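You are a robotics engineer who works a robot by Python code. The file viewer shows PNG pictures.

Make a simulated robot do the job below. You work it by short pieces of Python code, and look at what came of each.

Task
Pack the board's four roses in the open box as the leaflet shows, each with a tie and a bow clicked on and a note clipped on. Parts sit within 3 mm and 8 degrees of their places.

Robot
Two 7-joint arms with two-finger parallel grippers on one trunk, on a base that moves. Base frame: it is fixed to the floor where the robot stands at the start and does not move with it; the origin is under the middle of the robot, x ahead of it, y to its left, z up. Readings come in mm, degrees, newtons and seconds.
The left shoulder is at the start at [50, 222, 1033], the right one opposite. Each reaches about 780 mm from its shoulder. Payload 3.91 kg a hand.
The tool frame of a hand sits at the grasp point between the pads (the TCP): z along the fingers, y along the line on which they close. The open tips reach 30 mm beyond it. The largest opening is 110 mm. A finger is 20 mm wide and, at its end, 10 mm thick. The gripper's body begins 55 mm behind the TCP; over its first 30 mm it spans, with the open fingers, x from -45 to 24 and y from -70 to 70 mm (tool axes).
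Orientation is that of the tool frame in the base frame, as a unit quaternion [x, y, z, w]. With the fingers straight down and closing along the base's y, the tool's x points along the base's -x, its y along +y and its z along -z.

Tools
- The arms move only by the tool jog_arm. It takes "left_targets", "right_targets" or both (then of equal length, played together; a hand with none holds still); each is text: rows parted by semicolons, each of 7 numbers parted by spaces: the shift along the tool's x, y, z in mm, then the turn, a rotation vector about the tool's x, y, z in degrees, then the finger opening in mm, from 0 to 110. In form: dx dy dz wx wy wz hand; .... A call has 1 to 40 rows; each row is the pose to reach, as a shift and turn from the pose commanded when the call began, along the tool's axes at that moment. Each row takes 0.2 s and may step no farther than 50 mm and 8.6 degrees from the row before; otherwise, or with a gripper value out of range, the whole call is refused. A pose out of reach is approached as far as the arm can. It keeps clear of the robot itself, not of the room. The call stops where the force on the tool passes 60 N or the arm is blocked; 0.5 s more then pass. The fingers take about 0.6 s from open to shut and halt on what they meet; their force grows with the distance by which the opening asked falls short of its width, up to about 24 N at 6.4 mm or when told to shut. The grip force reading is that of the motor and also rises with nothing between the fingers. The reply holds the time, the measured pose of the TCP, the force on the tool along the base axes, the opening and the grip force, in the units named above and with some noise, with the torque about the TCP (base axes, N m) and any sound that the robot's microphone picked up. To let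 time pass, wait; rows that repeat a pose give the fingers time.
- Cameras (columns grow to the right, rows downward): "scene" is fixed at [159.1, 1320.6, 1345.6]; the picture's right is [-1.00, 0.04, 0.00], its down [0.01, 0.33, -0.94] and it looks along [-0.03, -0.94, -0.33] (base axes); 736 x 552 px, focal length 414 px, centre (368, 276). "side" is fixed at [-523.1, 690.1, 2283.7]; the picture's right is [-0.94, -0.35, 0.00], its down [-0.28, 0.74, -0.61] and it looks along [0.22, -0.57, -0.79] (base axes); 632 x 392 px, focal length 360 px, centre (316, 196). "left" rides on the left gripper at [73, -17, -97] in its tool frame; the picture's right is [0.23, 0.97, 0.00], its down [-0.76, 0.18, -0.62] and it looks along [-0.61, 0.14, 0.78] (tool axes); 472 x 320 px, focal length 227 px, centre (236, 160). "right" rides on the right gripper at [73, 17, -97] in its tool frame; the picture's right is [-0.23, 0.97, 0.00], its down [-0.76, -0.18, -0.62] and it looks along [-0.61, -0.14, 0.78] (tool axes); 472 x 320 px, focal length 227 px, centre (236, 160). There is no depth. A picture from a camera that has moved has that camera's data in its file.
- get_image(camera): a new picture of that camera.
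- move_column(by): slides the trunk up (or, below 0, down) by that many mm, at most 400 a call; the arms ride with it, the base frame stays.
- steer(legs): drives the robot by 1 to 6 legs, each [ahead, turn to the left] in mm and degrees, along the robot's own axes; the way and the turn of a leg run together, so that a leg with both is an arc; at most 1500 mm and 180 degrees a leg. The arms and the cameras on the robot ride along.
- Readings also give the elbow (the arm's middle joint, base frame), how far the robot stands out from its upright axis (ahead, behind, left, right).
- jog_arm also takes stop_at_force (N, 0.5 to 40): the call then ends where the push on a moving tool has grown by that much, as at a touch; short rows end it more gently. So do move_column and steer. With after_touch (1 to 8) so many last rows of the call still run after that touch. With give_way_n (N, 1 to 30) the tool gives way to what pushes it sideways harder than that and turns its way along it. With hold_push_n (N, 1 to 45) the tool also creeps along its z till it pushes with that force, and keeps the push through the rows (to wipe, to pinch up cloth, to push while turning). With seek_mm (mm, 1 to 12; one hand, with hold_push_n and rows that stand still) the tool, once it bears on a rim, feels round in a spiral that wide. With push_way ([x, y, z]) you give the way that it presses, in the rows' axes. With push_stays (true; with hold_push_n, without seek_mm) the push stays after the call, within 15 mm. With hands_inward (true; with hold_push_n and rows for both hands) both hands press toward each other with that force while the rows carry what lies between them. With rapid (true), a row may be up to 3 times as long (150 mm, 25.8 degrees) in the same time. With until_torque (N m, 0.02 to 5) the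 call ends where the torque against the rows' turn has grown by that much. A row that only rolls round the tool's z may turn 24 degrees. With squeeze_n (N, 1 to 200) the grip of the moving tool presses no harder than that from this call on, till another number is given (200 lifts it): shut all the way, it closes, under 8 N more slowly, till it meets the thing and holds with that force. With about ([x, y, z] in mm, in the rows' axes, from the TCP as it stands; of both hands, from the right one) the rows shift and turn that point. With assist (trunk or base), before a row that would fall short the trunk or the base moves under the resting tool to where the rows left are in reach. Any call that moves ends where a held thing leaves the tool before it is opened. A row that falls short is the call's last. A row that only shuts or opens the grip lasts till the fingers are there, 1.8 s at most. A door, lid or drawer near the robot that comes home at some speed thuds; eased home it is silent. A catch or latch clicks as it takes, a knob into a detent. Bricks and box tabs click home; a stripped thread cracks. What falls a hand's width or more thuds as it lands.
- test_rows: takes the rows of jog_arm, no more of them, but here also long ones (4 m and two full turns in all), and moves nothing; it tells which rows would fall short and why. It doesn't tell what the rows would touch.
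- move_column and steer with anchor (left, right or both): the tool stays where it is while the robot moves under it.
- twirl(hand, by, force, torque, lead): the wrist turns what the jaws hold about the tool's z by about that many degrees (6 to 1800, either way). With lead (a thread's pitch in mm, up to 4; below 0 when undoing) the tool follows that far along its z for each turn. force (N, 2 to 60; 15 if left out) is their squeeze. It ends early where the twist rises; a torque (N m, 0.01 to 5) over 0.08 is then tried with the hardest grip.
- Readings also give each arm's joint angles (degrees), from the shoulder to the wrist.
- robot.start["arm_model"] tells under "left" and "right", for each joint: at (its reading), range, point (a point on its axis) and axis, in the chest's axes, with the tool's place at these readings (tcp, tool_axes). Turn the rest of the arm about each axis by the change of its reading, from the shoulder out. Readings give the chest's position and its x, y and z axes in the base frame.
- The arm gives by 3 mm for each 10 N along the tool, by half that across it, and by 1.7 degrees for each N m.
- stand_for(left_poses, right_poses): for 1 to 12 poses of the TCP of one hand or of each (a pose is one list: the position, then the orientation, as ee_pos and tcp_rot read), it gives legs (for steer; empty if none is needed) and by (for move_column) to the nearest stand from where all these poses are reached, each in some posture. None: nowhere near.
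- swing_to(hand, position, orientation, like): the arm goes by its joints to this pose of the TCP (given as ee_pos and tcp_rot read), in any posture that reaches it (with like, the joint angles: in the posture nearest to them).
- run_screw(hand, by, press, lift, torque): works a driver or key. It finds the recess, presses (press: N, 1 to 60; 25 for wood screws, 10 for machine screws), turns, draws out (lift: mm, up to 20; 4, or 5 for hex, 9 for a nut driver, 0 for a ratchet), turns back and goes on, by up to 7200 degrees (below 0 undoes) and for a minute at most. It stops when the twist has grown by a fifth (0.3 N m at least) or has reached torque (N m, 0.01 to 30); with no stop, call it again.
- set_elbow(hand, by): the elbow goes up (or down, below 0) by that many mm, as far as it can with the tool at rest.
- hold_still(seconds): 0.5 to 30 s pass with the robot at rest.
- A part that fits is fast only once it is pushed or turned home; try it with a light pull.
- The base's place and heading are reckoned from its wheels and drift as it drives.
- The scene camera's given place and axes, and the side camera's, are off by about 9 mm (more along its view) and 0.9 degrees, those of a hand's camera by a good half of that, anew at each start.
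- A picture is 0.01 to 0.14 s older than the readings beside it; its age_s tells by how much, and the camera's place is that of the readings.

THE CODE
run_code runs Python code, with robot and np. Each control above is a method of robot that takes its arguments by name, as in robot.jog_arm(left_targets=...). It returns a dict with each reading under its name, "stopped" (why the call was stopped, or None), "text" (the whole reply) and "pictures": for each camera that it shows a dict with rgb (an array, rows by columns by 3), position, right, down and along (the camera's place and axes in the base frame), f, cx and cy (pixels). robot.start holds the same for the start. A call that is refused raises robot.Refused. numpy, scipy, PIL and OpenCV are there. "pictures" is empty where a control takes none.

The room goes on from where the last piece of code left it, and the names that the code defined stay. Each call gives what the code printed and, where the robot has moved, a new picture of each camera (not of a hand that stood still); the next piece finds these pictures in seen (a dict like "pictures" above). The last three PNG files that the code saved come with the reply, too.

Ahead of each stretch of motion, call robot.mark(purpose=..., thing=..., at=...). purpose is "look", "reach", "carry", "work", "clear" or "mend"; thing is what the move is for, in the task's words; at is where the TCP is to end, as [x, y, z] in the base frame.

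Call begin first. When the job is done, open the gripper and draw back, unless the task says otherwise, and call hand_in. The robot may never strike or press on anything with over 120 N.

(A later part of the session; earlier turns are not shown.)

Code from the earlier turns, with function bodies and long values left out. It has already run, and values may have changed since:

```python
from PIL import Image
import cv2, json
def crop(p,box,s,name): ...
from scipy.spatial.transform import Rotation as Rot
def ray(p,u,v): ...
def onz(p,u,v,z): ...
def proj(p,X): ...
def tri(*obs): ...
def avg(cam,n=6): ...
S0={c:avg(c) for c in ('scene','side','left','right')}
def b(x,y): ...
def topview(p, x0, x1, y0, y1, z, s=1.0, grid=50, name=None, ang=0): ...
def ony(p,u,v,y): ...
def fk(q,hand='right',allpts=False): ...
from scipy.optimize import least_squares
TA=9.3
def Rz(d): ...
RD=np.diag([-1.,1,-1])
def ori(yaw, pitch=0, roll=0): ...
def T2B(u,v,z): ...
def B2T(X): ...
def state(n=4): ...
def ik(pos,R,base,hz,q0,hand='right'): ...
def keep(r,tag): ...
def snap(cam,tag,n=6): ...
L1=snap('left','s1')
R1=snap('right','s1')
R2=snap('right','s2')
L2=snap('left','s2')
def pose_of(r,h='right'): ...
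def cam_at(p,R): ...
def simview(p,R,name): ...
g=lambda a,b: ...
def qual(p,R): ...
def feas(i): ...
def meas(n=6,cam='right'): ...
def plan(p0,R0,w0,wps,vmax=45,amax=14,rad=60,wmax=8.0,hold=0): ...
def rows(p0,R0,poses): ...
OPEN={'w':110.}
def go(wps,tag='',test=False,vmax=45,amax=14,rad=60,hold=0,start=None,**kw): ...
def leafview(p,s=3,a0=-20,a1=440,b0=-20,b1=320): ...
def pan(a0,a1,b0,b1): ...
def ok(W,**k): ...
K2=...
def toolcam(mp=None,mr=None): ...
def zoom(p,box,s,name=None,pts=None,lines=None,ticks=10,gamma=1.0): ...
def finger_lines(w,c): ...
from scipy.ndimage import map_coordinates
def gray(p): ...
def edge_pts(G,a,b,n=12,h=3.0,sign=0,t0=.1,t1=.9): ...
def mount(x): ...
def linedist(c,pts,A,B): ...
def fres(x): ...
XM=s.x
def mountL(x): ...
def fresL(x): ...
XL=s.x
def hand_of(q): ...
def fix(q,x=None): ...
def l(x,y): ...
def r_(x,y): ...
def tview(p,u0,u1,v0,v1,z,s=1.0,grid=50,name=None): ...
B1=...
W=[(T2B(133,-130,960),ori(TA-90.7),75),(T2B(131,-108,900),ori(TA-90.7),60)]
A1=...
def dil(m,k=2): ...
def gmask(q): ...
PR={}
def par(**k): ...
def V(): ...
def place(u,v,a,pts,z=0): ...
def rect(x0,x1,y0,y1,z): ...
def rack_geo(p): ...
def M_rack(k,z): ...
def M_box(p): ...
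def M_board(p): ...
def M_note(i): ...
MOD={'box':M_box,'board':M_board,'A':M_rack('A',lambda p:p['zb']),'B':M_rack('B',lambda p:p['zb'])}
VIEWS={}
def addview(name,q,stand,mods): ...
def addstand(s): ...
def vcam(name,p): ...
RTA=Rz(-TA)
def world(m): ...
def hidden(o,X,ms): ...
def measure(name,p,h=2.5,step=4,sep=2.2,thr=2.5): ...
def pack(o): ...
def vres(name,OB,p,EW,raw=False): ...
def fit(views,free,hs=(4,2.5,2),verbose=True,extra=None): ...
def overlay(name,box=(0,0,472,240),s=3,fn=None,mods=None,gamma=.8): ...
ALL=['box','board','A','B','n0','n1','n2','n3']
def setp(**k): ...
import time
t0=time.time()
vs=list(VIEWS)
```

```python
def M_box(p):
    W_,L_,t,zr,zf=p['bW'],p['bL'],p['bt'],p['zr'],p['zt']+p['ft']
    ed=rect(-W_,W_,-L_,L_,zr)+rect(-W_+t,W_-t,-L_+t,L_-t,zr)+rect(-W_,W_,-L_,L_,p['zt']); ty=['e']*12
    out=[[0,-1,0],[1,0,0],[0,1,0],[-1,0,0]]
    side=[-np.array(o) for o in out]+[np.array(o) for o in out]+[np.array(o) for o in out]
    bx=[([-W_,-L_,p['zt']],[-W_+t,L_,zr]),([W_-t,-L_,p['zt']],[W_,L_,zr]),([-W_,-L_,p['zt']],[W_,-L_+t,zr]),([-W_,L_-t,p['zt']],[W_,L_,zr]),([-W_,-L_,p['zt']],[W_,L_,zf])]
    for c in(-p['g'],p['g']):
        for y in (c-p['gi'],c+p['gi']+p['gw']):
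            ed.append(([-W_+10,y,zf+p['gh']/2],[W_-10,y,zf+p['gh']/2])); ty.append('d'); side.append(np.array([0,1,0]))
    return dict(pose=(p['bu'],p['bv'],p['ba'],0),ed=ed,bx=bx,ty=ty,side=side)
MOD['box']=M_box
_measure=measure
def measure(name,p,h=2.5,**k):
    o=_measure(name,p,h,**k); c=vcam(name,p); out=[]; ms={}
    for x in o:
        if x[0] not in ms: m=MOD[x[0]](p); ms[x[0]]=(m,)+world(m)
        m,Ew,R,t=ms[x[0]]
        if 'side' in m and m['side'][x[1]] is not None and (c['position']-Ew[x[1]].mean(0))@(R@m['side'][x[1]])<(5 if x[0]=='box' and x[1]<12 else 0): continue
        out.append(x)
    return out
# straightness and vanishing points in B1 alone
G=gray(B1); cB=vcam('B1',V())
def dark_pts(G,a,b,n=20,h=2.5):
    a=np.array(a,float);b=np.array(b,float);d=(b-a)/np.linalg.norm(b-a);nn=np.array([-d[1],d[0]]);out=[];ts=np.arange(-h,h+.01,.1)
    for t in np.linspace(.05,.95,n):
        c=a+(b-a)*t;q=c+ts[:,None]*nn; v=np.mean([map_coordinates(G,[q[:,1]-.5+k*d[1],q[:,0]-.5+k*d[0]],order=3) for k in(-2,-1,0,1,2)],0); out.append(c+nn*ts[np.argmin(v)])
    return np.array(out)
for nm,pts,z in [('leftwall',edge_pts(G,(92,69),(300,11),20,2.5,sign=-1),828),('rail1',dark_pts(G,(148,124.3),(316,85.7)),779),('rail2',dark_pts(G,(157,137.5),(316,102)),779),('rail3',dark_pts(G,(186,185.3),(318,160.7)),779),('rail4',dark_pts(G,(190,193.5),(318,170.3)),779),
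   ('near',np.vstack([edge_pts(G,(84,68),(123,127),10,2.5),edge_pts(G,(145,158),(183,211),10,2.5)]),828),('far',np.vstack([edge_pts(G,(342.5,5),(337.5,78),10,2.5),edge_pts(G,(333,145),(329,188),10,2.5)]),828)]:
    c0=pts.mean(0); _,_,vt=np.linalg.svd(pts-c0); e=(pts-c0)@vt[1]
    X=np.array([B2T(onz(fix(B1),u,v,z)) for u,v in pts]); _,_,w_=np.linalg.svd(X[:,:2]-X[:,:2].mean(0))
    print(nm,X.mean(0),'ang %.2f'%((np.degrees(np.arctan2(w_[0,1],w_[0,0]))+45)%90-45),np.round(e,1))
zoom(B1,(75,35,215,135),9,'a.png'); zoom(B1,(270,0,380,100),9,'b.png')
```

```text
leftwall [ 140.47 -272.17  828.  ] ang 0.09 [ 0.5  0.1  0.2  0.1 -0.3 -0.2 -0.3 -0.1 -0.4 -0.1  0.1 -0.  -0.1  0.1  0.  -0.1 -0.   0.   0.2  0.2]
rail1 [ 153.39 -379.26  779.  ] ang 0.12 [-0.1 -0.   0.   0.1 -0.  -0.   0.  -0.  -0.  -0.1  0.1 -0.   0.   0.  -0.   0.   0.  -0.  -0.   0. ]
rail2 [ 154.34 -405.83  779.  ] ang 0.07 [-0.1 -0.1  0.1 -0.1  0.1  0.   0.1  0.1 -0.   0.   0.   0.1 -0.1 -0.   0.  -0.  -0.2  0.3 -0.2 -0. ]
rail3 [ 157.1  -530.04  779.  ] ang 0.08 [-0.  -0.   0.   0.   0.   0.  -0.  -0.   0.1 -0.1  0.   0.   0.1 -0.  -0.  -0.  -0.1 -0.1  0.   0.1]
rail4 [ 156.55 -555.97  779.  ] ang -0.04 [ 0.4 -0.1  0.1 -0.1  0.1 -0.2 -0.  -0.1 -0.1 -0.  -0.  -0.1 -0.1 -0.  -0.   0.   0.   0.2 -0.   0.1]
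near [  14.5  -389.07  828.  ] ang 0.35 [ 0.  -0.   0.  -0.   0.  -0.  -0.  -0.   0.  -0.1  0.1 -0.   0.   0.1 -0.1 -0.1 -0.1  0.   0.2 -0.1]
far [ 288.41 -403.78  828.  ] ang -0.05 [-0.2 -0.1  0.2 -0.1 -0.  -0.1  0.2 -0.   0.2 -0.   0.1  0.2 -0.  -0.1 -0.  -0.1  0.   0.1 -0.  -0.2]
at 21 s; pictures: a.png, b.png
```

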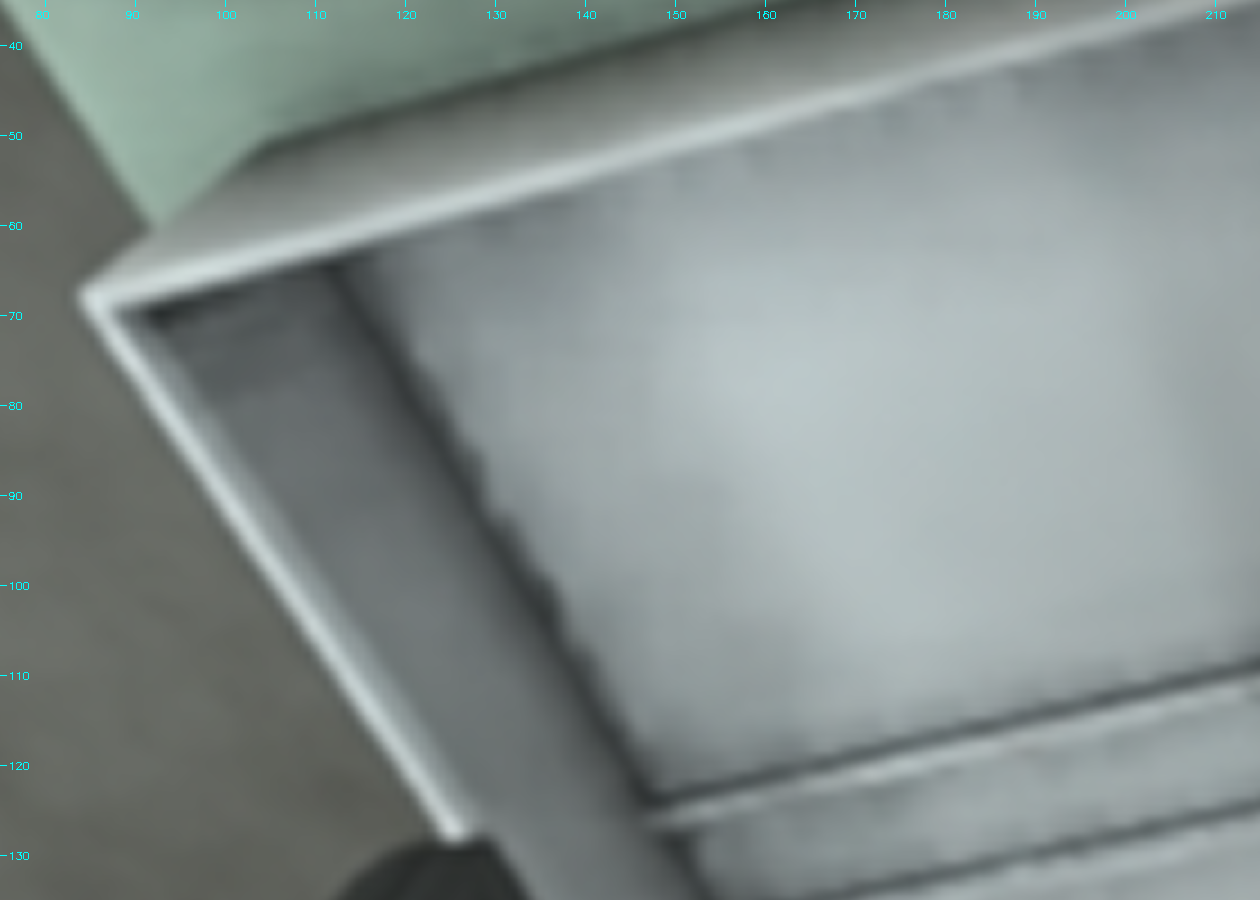

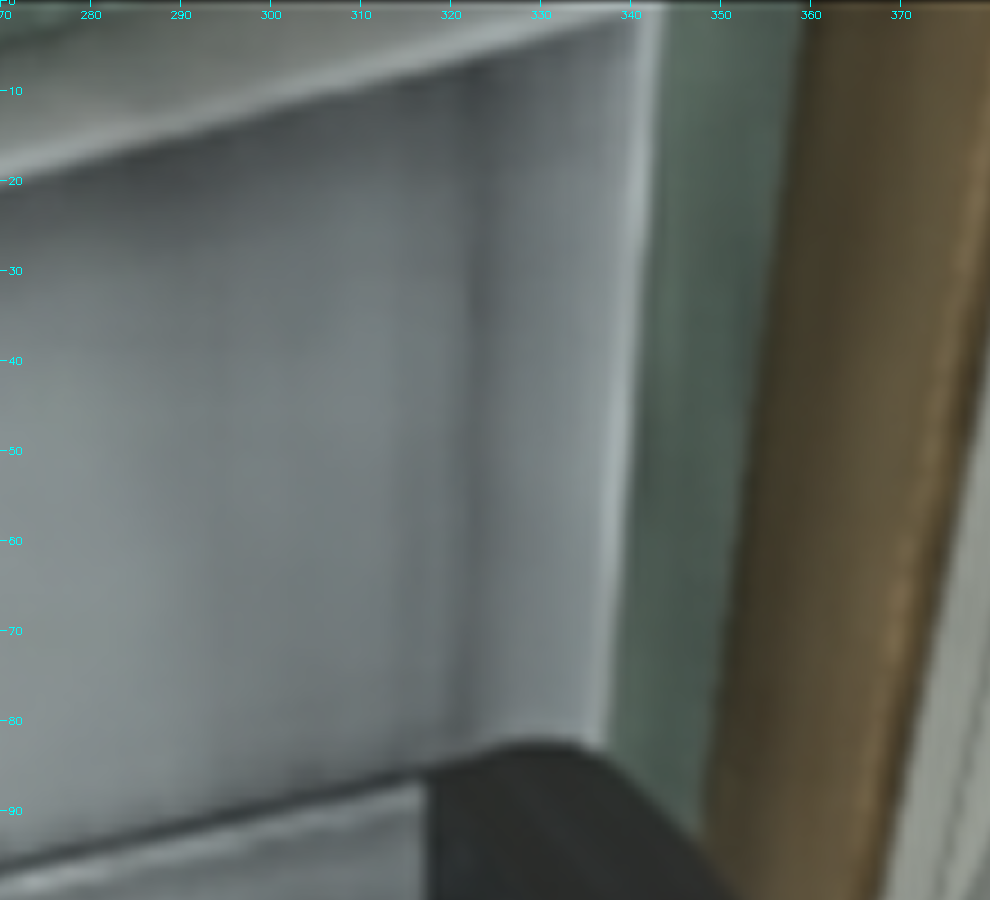

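```python
par(bt=(2.5,.15),zt=(773,8),zb=(779,8),zn=(788,8),zr=(828,8)); PR['bW'][0]=137.5;PR['bL'][0]=202
OB=fit(vs,['.*'],hs=(2.5,2))
p=V()
for v in ('B1','R1','L1','R0','R2','K2'):
    if 'box' in OB[v]:
        e=vres(v,{'box':OB[v]['box']},p,{},True); j=OB[v]['box'][0]; print(v,{int(k):round(float(np.median(e[j==k])),2) for k in set(j)})
overlay('B1',fn='a.png'); overlay('R1',fn='b.png')
```

```text
bu=152.65(0.43) bv=-469.44(0.65) ba=0.14(0.09) bL=199.44(0.48) bW=134.89(0.35) zr=833.04(0.74) zt=777.58(0.60) bt=2.51(0.14) g=75.14(0.19) gi=11.53(0.39) gw=3.37(0.73) gh=4.66(1.19) ft=3.01(0.58) du=257.76(0.60) dv=41.61(0.38) da=0.89(0.08) dL=281.27(0.36) dW=250.52(0.47) zb=782.72(0.51) w=10.21(0.05) H=35.38(0.37) hb=9.50(0.40) hn=22.43(0.43) s0=-130.84(0.25) s1=-98.68(0.37) s2=-75.15(0.39) s3=-65.57(0.31) s4=7.76(0.24) s5=17.63(0.26) s6=41.12(0.28) s7=50.68(0.32) s8=124.11(0.33) Au=131.17(0.25) Av=-94.45(0.33) Aa=-88.41(0.08) Bu=314.05(0.73) Bv=281.09(0.55) Ba=179.64(0.14) nh=20.56(0.08) nw=20.32(0.08) zn=791.74(0.51) n0u=44.92(0.31) n0v=-188.70(0.34) n0a=170.99(0.52) n1u=39.99(0.31) n1v=-113.29(0.30) n1a=99.21(0.49) n2u=68.21(0.30) n2v=-38.49(0.30) n2a=94.75(0.46) n3u=45.53(0.34) n3v=18.50(0.35) n3a=-81.88(0.68) mr0=-10.19(0.17) mr1=4.01(0.18) mr2=8.23(0.20) mr3=-0.87(0.05) mr4=-0.16(0.06) mr5=-0.12(0.07) ml0=6.26(0.24) ml1=3.85(0.23) ml2=4.61(0.29) ml3=-0.07(0.06) ml4=0.28(0.08) ml5=-0.13(0.09) s0x=-3.65(0.53) s0y=-5.33(0.88) s0h=0.42(0.09) s1x=0.40(0.57) s1y=-5.18(0.82) s1h=0.73(0.09)
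  L0 346 med|e| 0.20 [-0.03 -0.4   0.83 -0.02 -0.18  0.03]
  R0 274 med|e| 0.15 [ 0.02  0.38  0.17  0.13 -0.04 -0.01]
  L1 420 med|e| 0.11 [-0.21  0.   -0.09  0.    0.06  0.02]
  R1 276 med|e| 0.11 [ 0.22 -0.01 -0.05 -0.04 -0.1  -0.09]
  R2 227 med|e| 0.12 [-0.07 -0.13 -0.06 -0.05  0.03  0.03]
  L2 48 med|e| 0.15 [ 0.04 -0.17 -0.1  -0.08  0.06 -0.04]
  B1 335 med|e| 0.09 [ 0.08 -0.26  0.42 -0.1   0.02  0.06]
  A1 276 med|e| 0.21 [ 0.16  0.55 -1.06  0.1  -0.01 -0.04]
  K2 35 med|e| 0.26 [-0.21 -0.04 -0.09  0.    0.04 -0.02]
B1 {1: 0.22, 3: 0.07, 6: 0.02, 10: -0.03, 12: 0.07, 13: -0.02, 14: 0.02, 15: 0.03}
R1 {0: -0.13, 1: 0.03, 2: 0.1, 11: 0.0, 12: 0.05, 13: 0.08, 14: 0.05, 15: 0.51}
L1 {0: -0.01, 1: 0.01, 10: 0.03, 12: 0.02, 13: -0.13, 14: -0.03, 15: 0.03}
R0 {0: 0.08, 10: 1.44, 11: 0.09, 12: 0.15, 13: 0.02, 14: -0.01, 15: 0.08}
R2 {1: -0.09, 10: -0.27}
K2 {1: -0.16}
at 21 s; pictures: a.png, b.png
```

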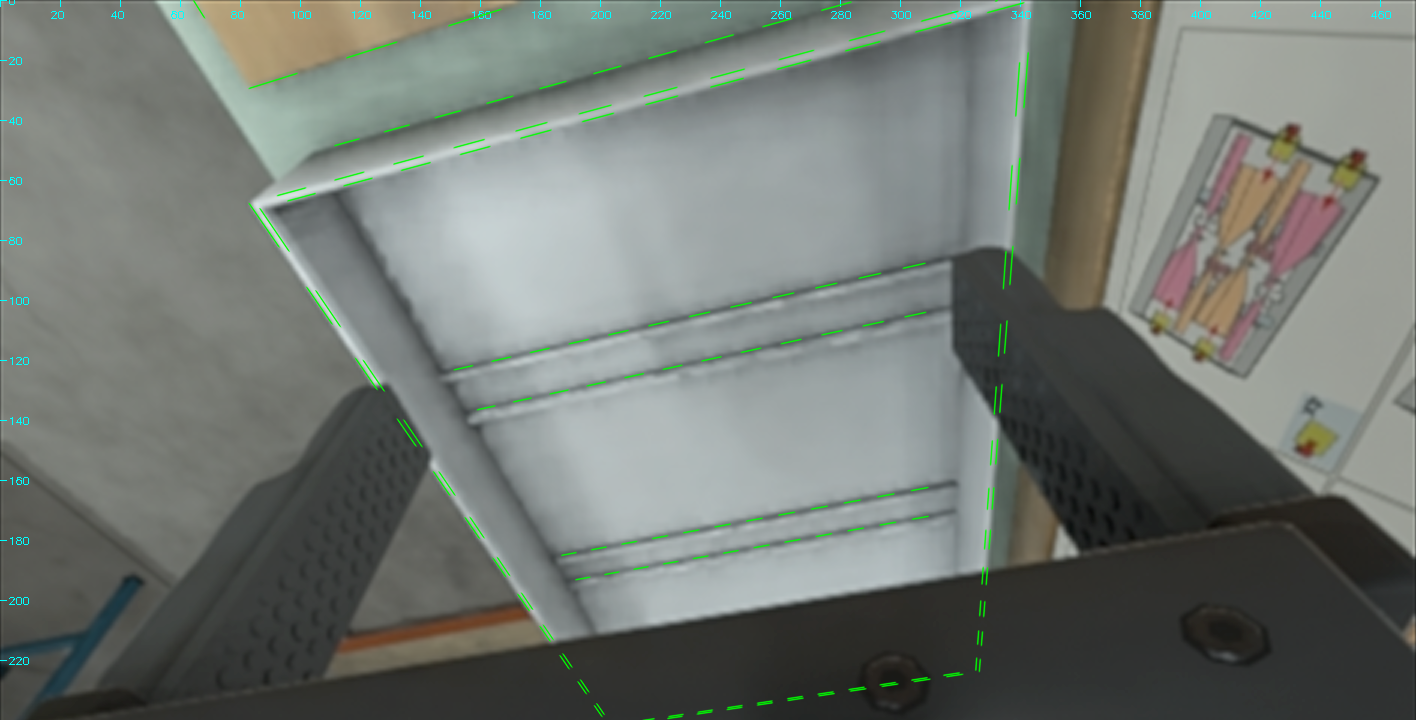

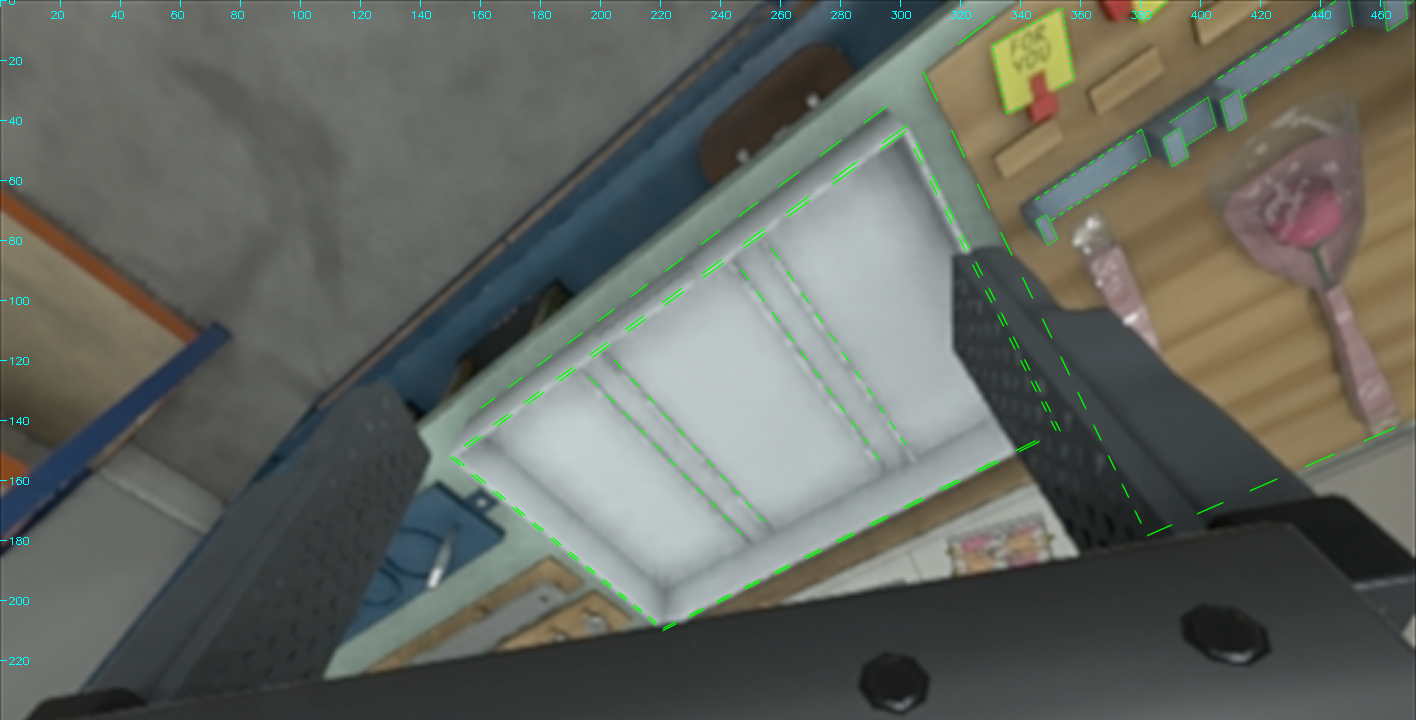

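```python
def TP(u,v,z,a,w,pitch=0,roll=0): return (T2B(u,v,z),ori(TA+a,pitch,roll),w)
def where(n=10):
    p,R=meas(n); t=B2T(p); Rt=RTA@R@RD.T; e=Rot.from_matrix(Rt).as_euler('ZYX',degrees=True)
    print('   at u,v,z',t,'yaw %.2f pitch %.2f roll %.2f'%(e[0],-e[1],e[2])); return t,e[0]
def grip(w,tag='grip',n=1,**kw):
    r=robot.jog_arm(right_targets='; '.join(['0 0 0 0 0 0 %.1f'%w]*n),**kw); OPEN['w']=w; keep(r,tag); return r
p=V(); gA=place(p['Au'],p['Av'],p['Aa'],[14,0,0]); print(gA)
robot.mark(purpose='reach',thing='first rack',at=list(np.round(T2B(gA[0],gA[1],824.7))))
W=[TP(gA[0],gA[1],872,p['Aa'],35),TP(gA[0],gA[1],824.7,p['Aa'],35)]
if ok(W,vmax=22,amax=10):
    r=go(W,'down',vmax=22,amax=10); where()
    A2=snap('right','rackA2',10); addview('A2',A2,'s2',ALL); overlay('A2',fn='a.png')
```

```text
[ 131.55 -108.44    0.  ]
down | stopped: None | t 22.0
  R [544.0, -18.8, 825.6] [0.638, 0.77, 0.001, -0.001] F [-0.1, -0.4, 9.1] T [-0.07, 0.16, 0.01] w 34.7 g 0.1 q [48.0, 93.0, -65.2, 133.2, -100.5, 76.0, -8.4]
   ["right joints allow a turn about the tool's z of: [180.0, -160.0]", 'stops so far: 1']
   at u,v,z [ 131.46 -108.76  826.72] yaw -88.48 pitch -0.11 roll 0.14
at 22 s; pictures: scene, right, side, a.png
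```

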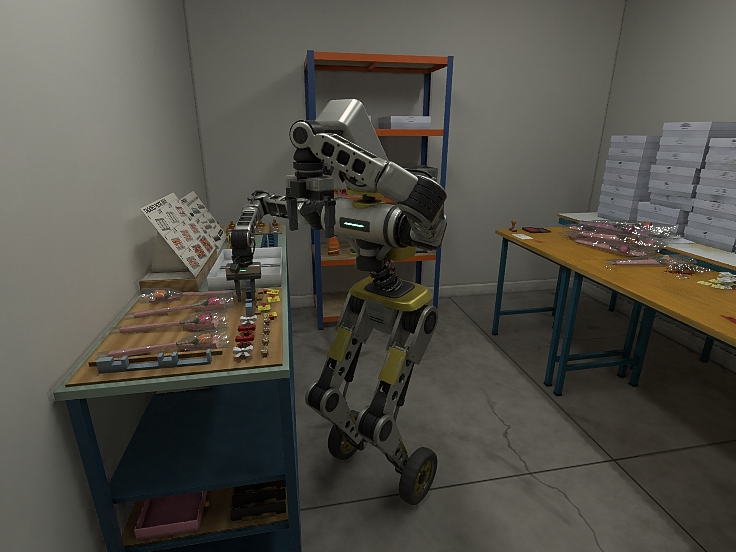

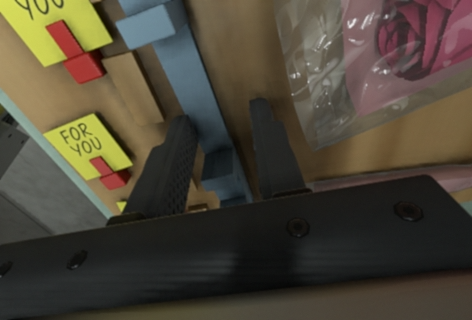

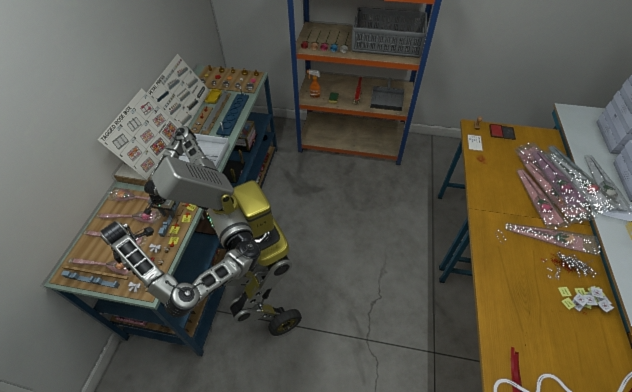

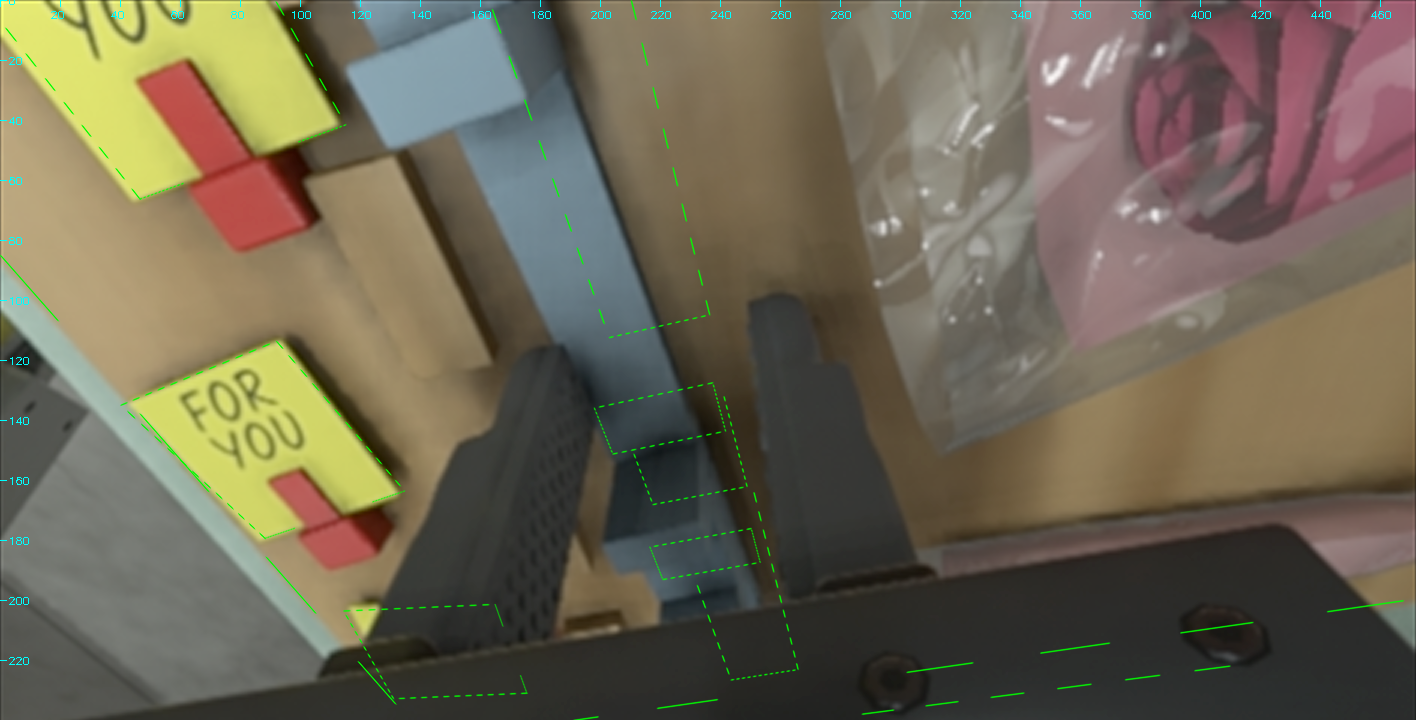

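```python
s=avg('scene'); sd2=avg('side')
a1=zoom(S0['scene'],(205,270,295,330),12); a2=zoom(s,(205,270,295,330),12)
Image.fromarray(np.vstack([a1,a2])).save('a.png')
def tv(name,u0,u1,v0,v1,z,s=5,grid=10,fn=None):
    c=vcam(name,V()); c2=dict(c); c2['position']=c['position']+[403,0,0]
    im=topview(c2,u0+403,u1+403,v0,v1,z,s,0,None,0)
    if grid:
        for gu in np.arange(np.ceil(u0/grid)*grid,u1,grid):
            r=int((u1-gu)*s); cv2.putText(im,'%d'%gu,(2,r+4),0,0.4,(0,255,0),1)
            for gv in np.arange(np.ceil(v0/grid)*grid,v1,grid): cv2.circle(im,(int((v1-gv)*s),r),1,(0,255,0),-1)
        for gv in np.arange(np.ceil(v0/grid)*grid,v1,grid): cv2.putText(im,'%d'%gv,(int((v1-gv)*s)-12,12),0,0.4,(0,255,0),1)
    if fn: Image.fromarray(im).save(fn)
    return im
Image.fromarray(np.vstack([tv('A2',80,170,-200,-40,818.1,7),tv('A2',80,170,-200,-40,792.2,7)])).save('b.png')
```

```text
at 22 s; pictures: a.png, b.png
```

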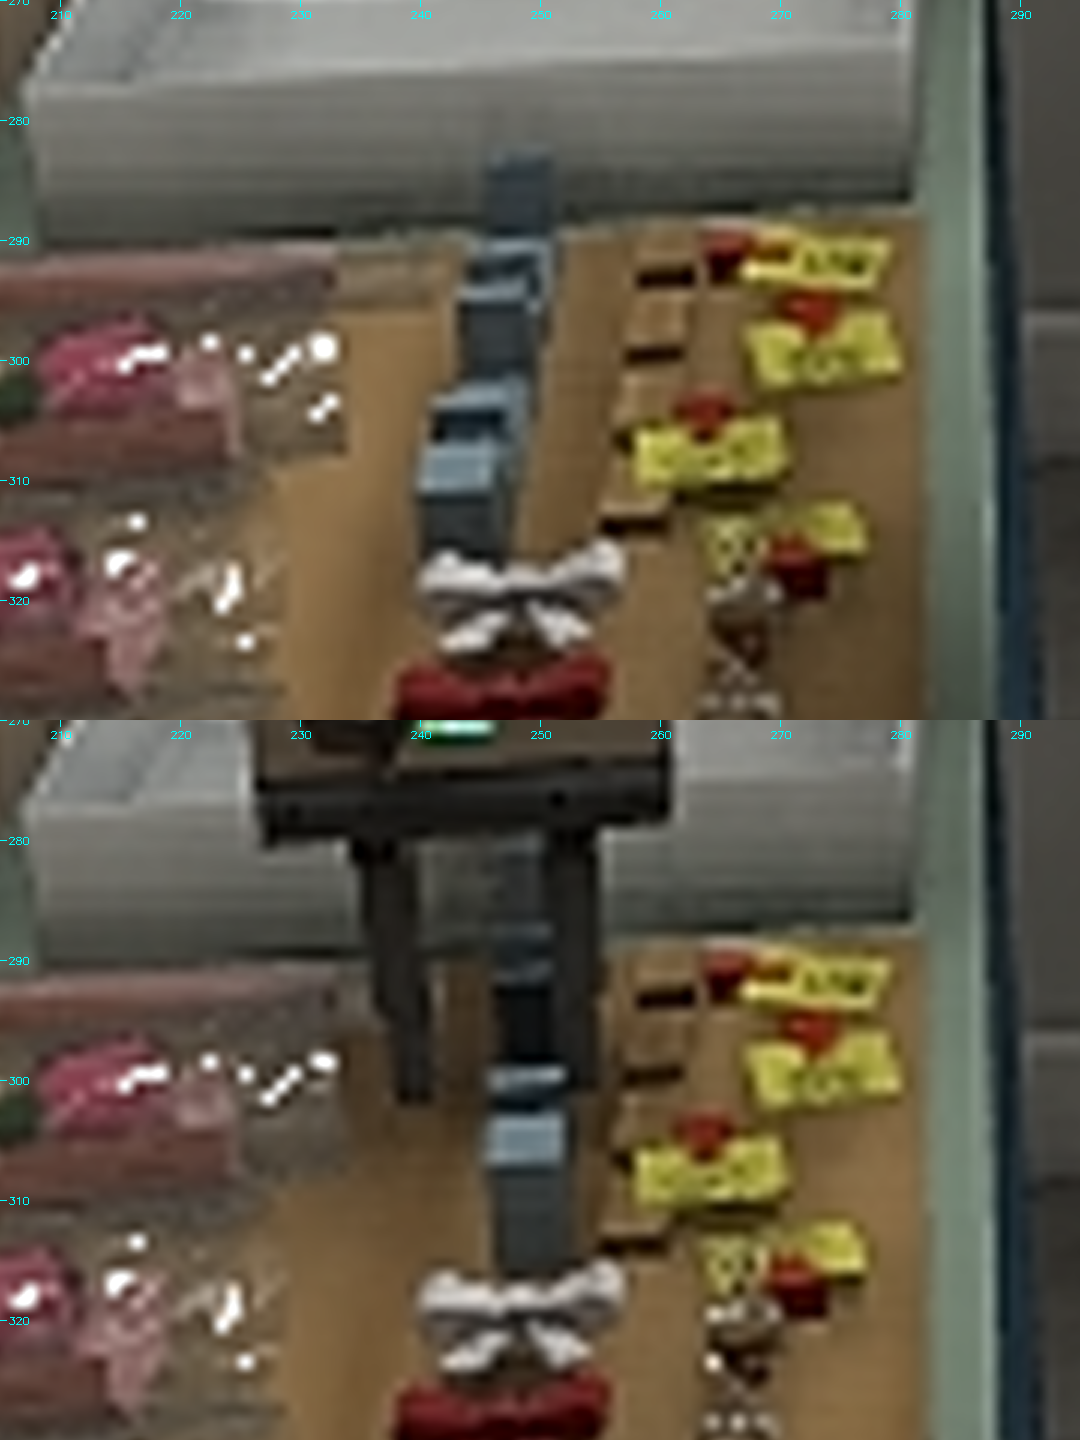

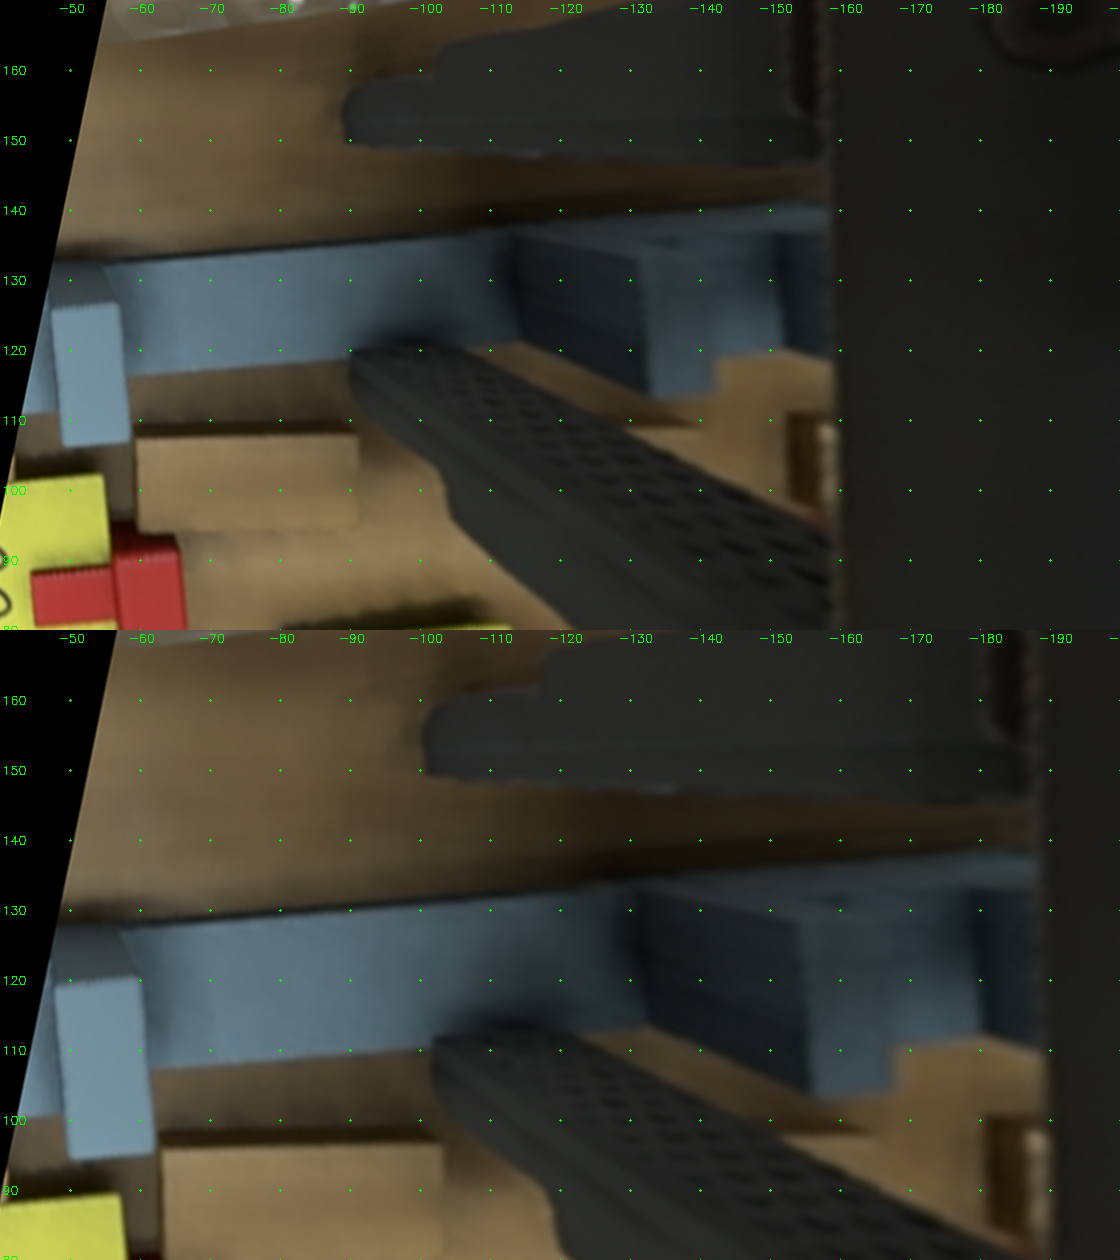

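```python
par(Cu=(122.3,5),Cv=(-124,5),Ca=(-85.3,3),Cz=(0,5))
MOD['C']=M_rack('C',lambda p:p['zb']+p['Cz'])
VIEWS['A2']['mods']=['board','C','n0','n1','n2']
OB=fit(['A2'],['C[uvaz]','A2_.'],hs=(6,4,2.5))
overlay('A2',fn='a.png',box=(0,0,330,230),s=4)
print(robot.hold_still(seconds=0.5)['text']) if False else None
```

```text
Cu=123.36(0.18) Cv=-123.10(0.10) Ca=-85.42(0.10) Cz=0.80(0.26)
  A2 228 med|e| 0.30 [ 0.6  -0.02 -0.39 -0.05 -0.05 -0.1 ]
at 22 s; pictures: a.png
```

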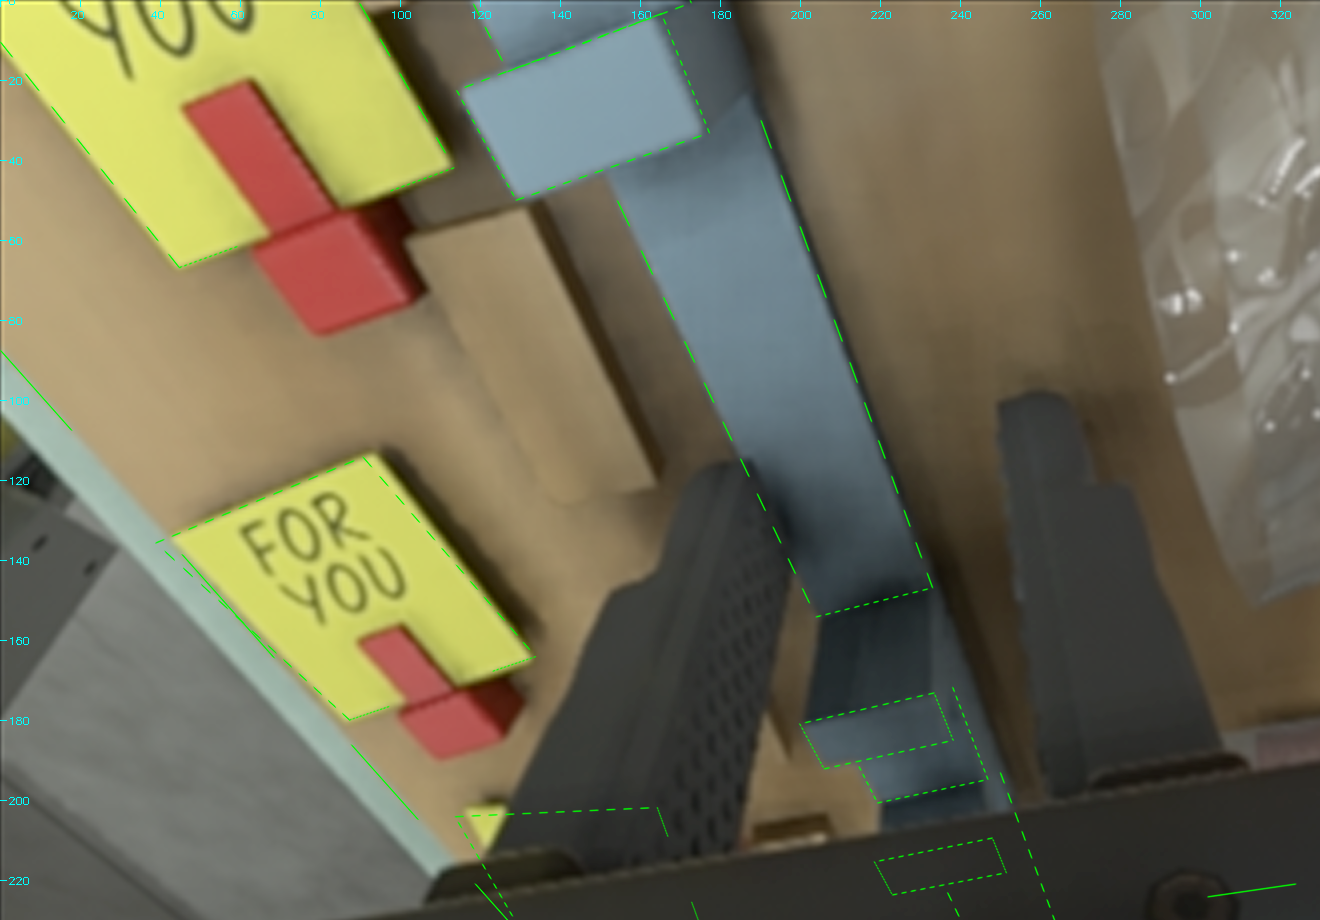

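```python
p=V(); gA=place(p['Cu'],p['Cv'],p['Ca'],[14,0,0]); print(gA)
robot.mark(purpose='mend',thing='first rack',at=list(np.round(T2B(gA[0],gA[1],827))))
p0,R0=meas(10); p0=p0-[0,0,2.3]
W=[TP(131,-108.8,835,-88,35),TP(122.6,-113,835,p['Ca'],35),TP(gA[0],gA[1],828,p['Ca'],35)]
r=go(W,'shift',vmax=14,amax=8,rad=5,start=(p0,R0)); where()
A3=snap('right','rackA3',10); addview('A3',A3,'s2',['board','C','n0','n1','n2']); overlay('A3',fn='a.png',box=(0,0,330,230),s=4)
```

```text
[ 124.48 -137.05    0.  ]
shift | stopped: None | t 23.3
  R [541.7, -48.6, 824.9] [0.616, 0.788, -0.002, -0.002] F [0.3, 0.1, 0.8] T [0.01, -0.03, 0.0] w 34.7 g 0.1 q [46.7, 100.4, -67.0, 135.7, -99.3, 71.0, -15.1]
   ["right joints allow a turn about the tool's z of: [180.0, -150.0]", 'stops so far: 1']
   at u,v,z [ 124.43 -136.65  827.4 ] yaw -85.26 pitch -0.12 roll -0.17
at 23 s; pictures: scene, right, side, a.png
```

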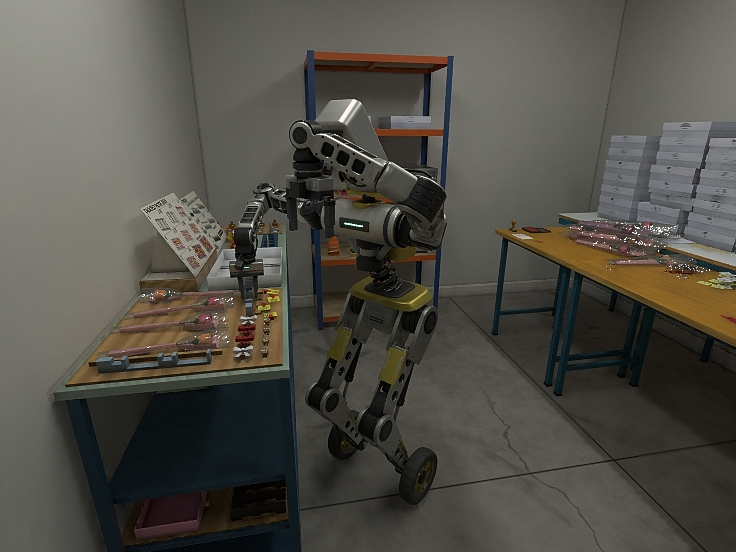

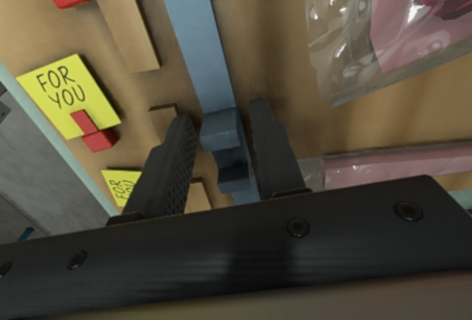

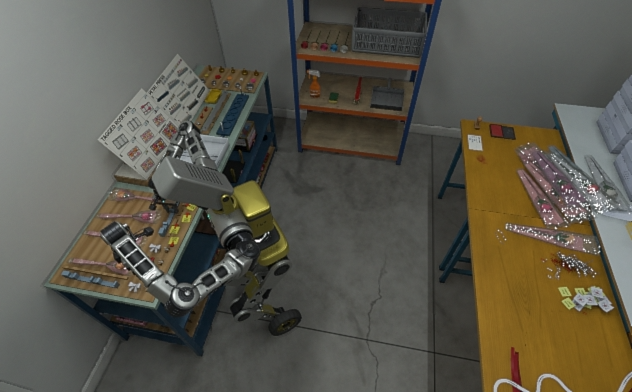

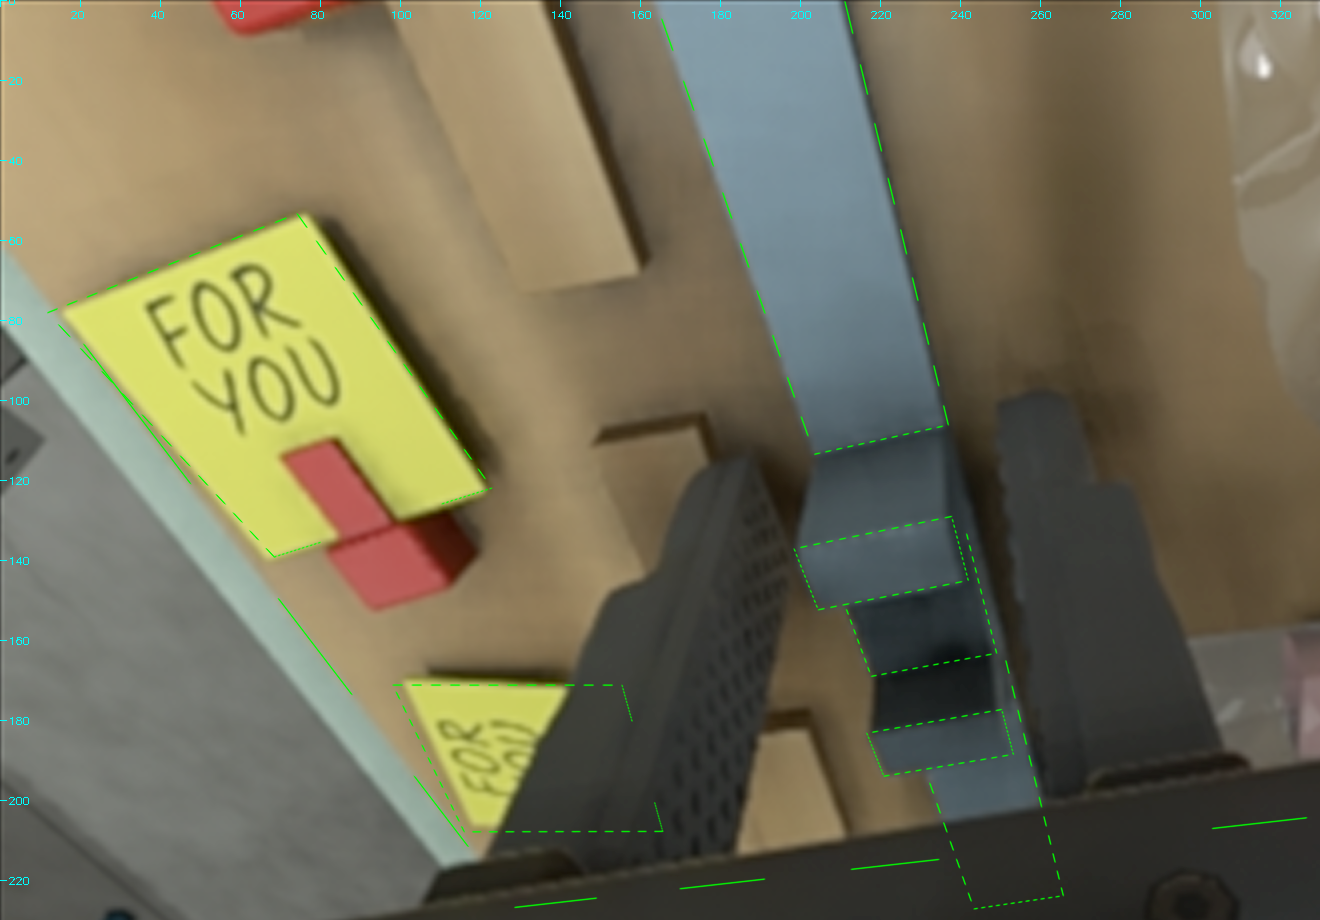

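```python
def samples(n=20):
    o=[]
    for i in range(n):
        p_,R_=meas(1); o.append(np.r_[B2T(p_),Rot.from_matrix(RTA@R_@RD.T).as_euler('ZYX',degrees=True)])
    return np.array(o)
o=samples(); print(o.mean(0),o.std(0))
robot.mark(purpose='reach',thing='first rack',at=list(np.round(T2B(gA[0],gA[1],827))))
r=grip(0); print(r['text'])
o=samples(); print(o.mean(0),o.std(0))
A4=snap('right','rackA4',16)
par(Eu=(123.4,3),Ev=(-123,3),Ea=(-85.3,2),Ez=(0,3)); MOD['E']=M_rack('E',lambda p:p['zb']+p['Ez'])
addview('A4',A4,'s2',['board','E','n0','n1','n2']); overlay('A4',fn='a.png',box=(0,0,330,230),s=4)
```

```text
[ 124.43 -136.65  827.4   -85.26    0.12   -0.17] [0. 0. 0. 0. 0. 0.]
grip | stopped: None | t 23.9
  R [541.7, -48.6, 824.8] [0.616, 0.788, -0.002, -0.002] F [0.4, 0.0, -0.3] T [0.01, 0.01, -0.01] w 19.5 g 24.0 q [46.7, 100.4, -67.0, 135.7, -99.3, 71.0, -15.1]
clock: 23.9
left_ee_pos: [266.6, 355.0, 1150.8]
left_tcp_rot: [-0.427, 0.904, 0.0, 0.0]
left_wrist_force: [0.1, -0.5, 0.6]
left_mean force: [-0.17, 0.09, -0.03]
left_wrist_torque: [0.01, 0.0, -0.03]
left_width: 110.1
left_grip_force: 0.0
left_joint angles: [117.2, 27.6, -76.0, 89.9, -63.6, 114.9, -108.6]
left_elbow: [20.7, 428.2, 1212.4]
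right_ee_pos: [541.7, -48.6, 824.8]
right_tcp_rot: [0.616, 0.788, -0.002, -0.002]
right_wrist_force: [0.4, 0.0, -0.3]
right_mean force: [0.05, 0.22, 0.09]
right_wrist_torque: [0.01, 0.01, -0.01]
right_width: 19.5
right_grip_force: 24.0
right_joint angles: [46.7, 100.4, -67.0, 135.7, -99.3, 71.0, -15.1]
right_elbow: [517.3, -320.6, 1112.7]
right joints allow a turn about the tool's z of: [180.0, -150.0]
trunk travel left (down, up): [-324.0, 158.0]
robot x, y, heading: [97.6, -14.0, 50.6]
stands out: [435.0, 293.0, 410.0, 583.0]
chest position: [98.3, -12.9, 1082.8]
chest axes: [[0.6377, 0.7703, 0.0], [-0.7703, 0.6377, 0.0], [0.0, 0.0, 1.0]]
stops so far: 1
[ 124.43 -136.67  827.42  -85.26    0.11   -0.17] [0. 0. 0. 0. 0. 0.]
at 24 s; pictures: scene, right, side, a.png
```

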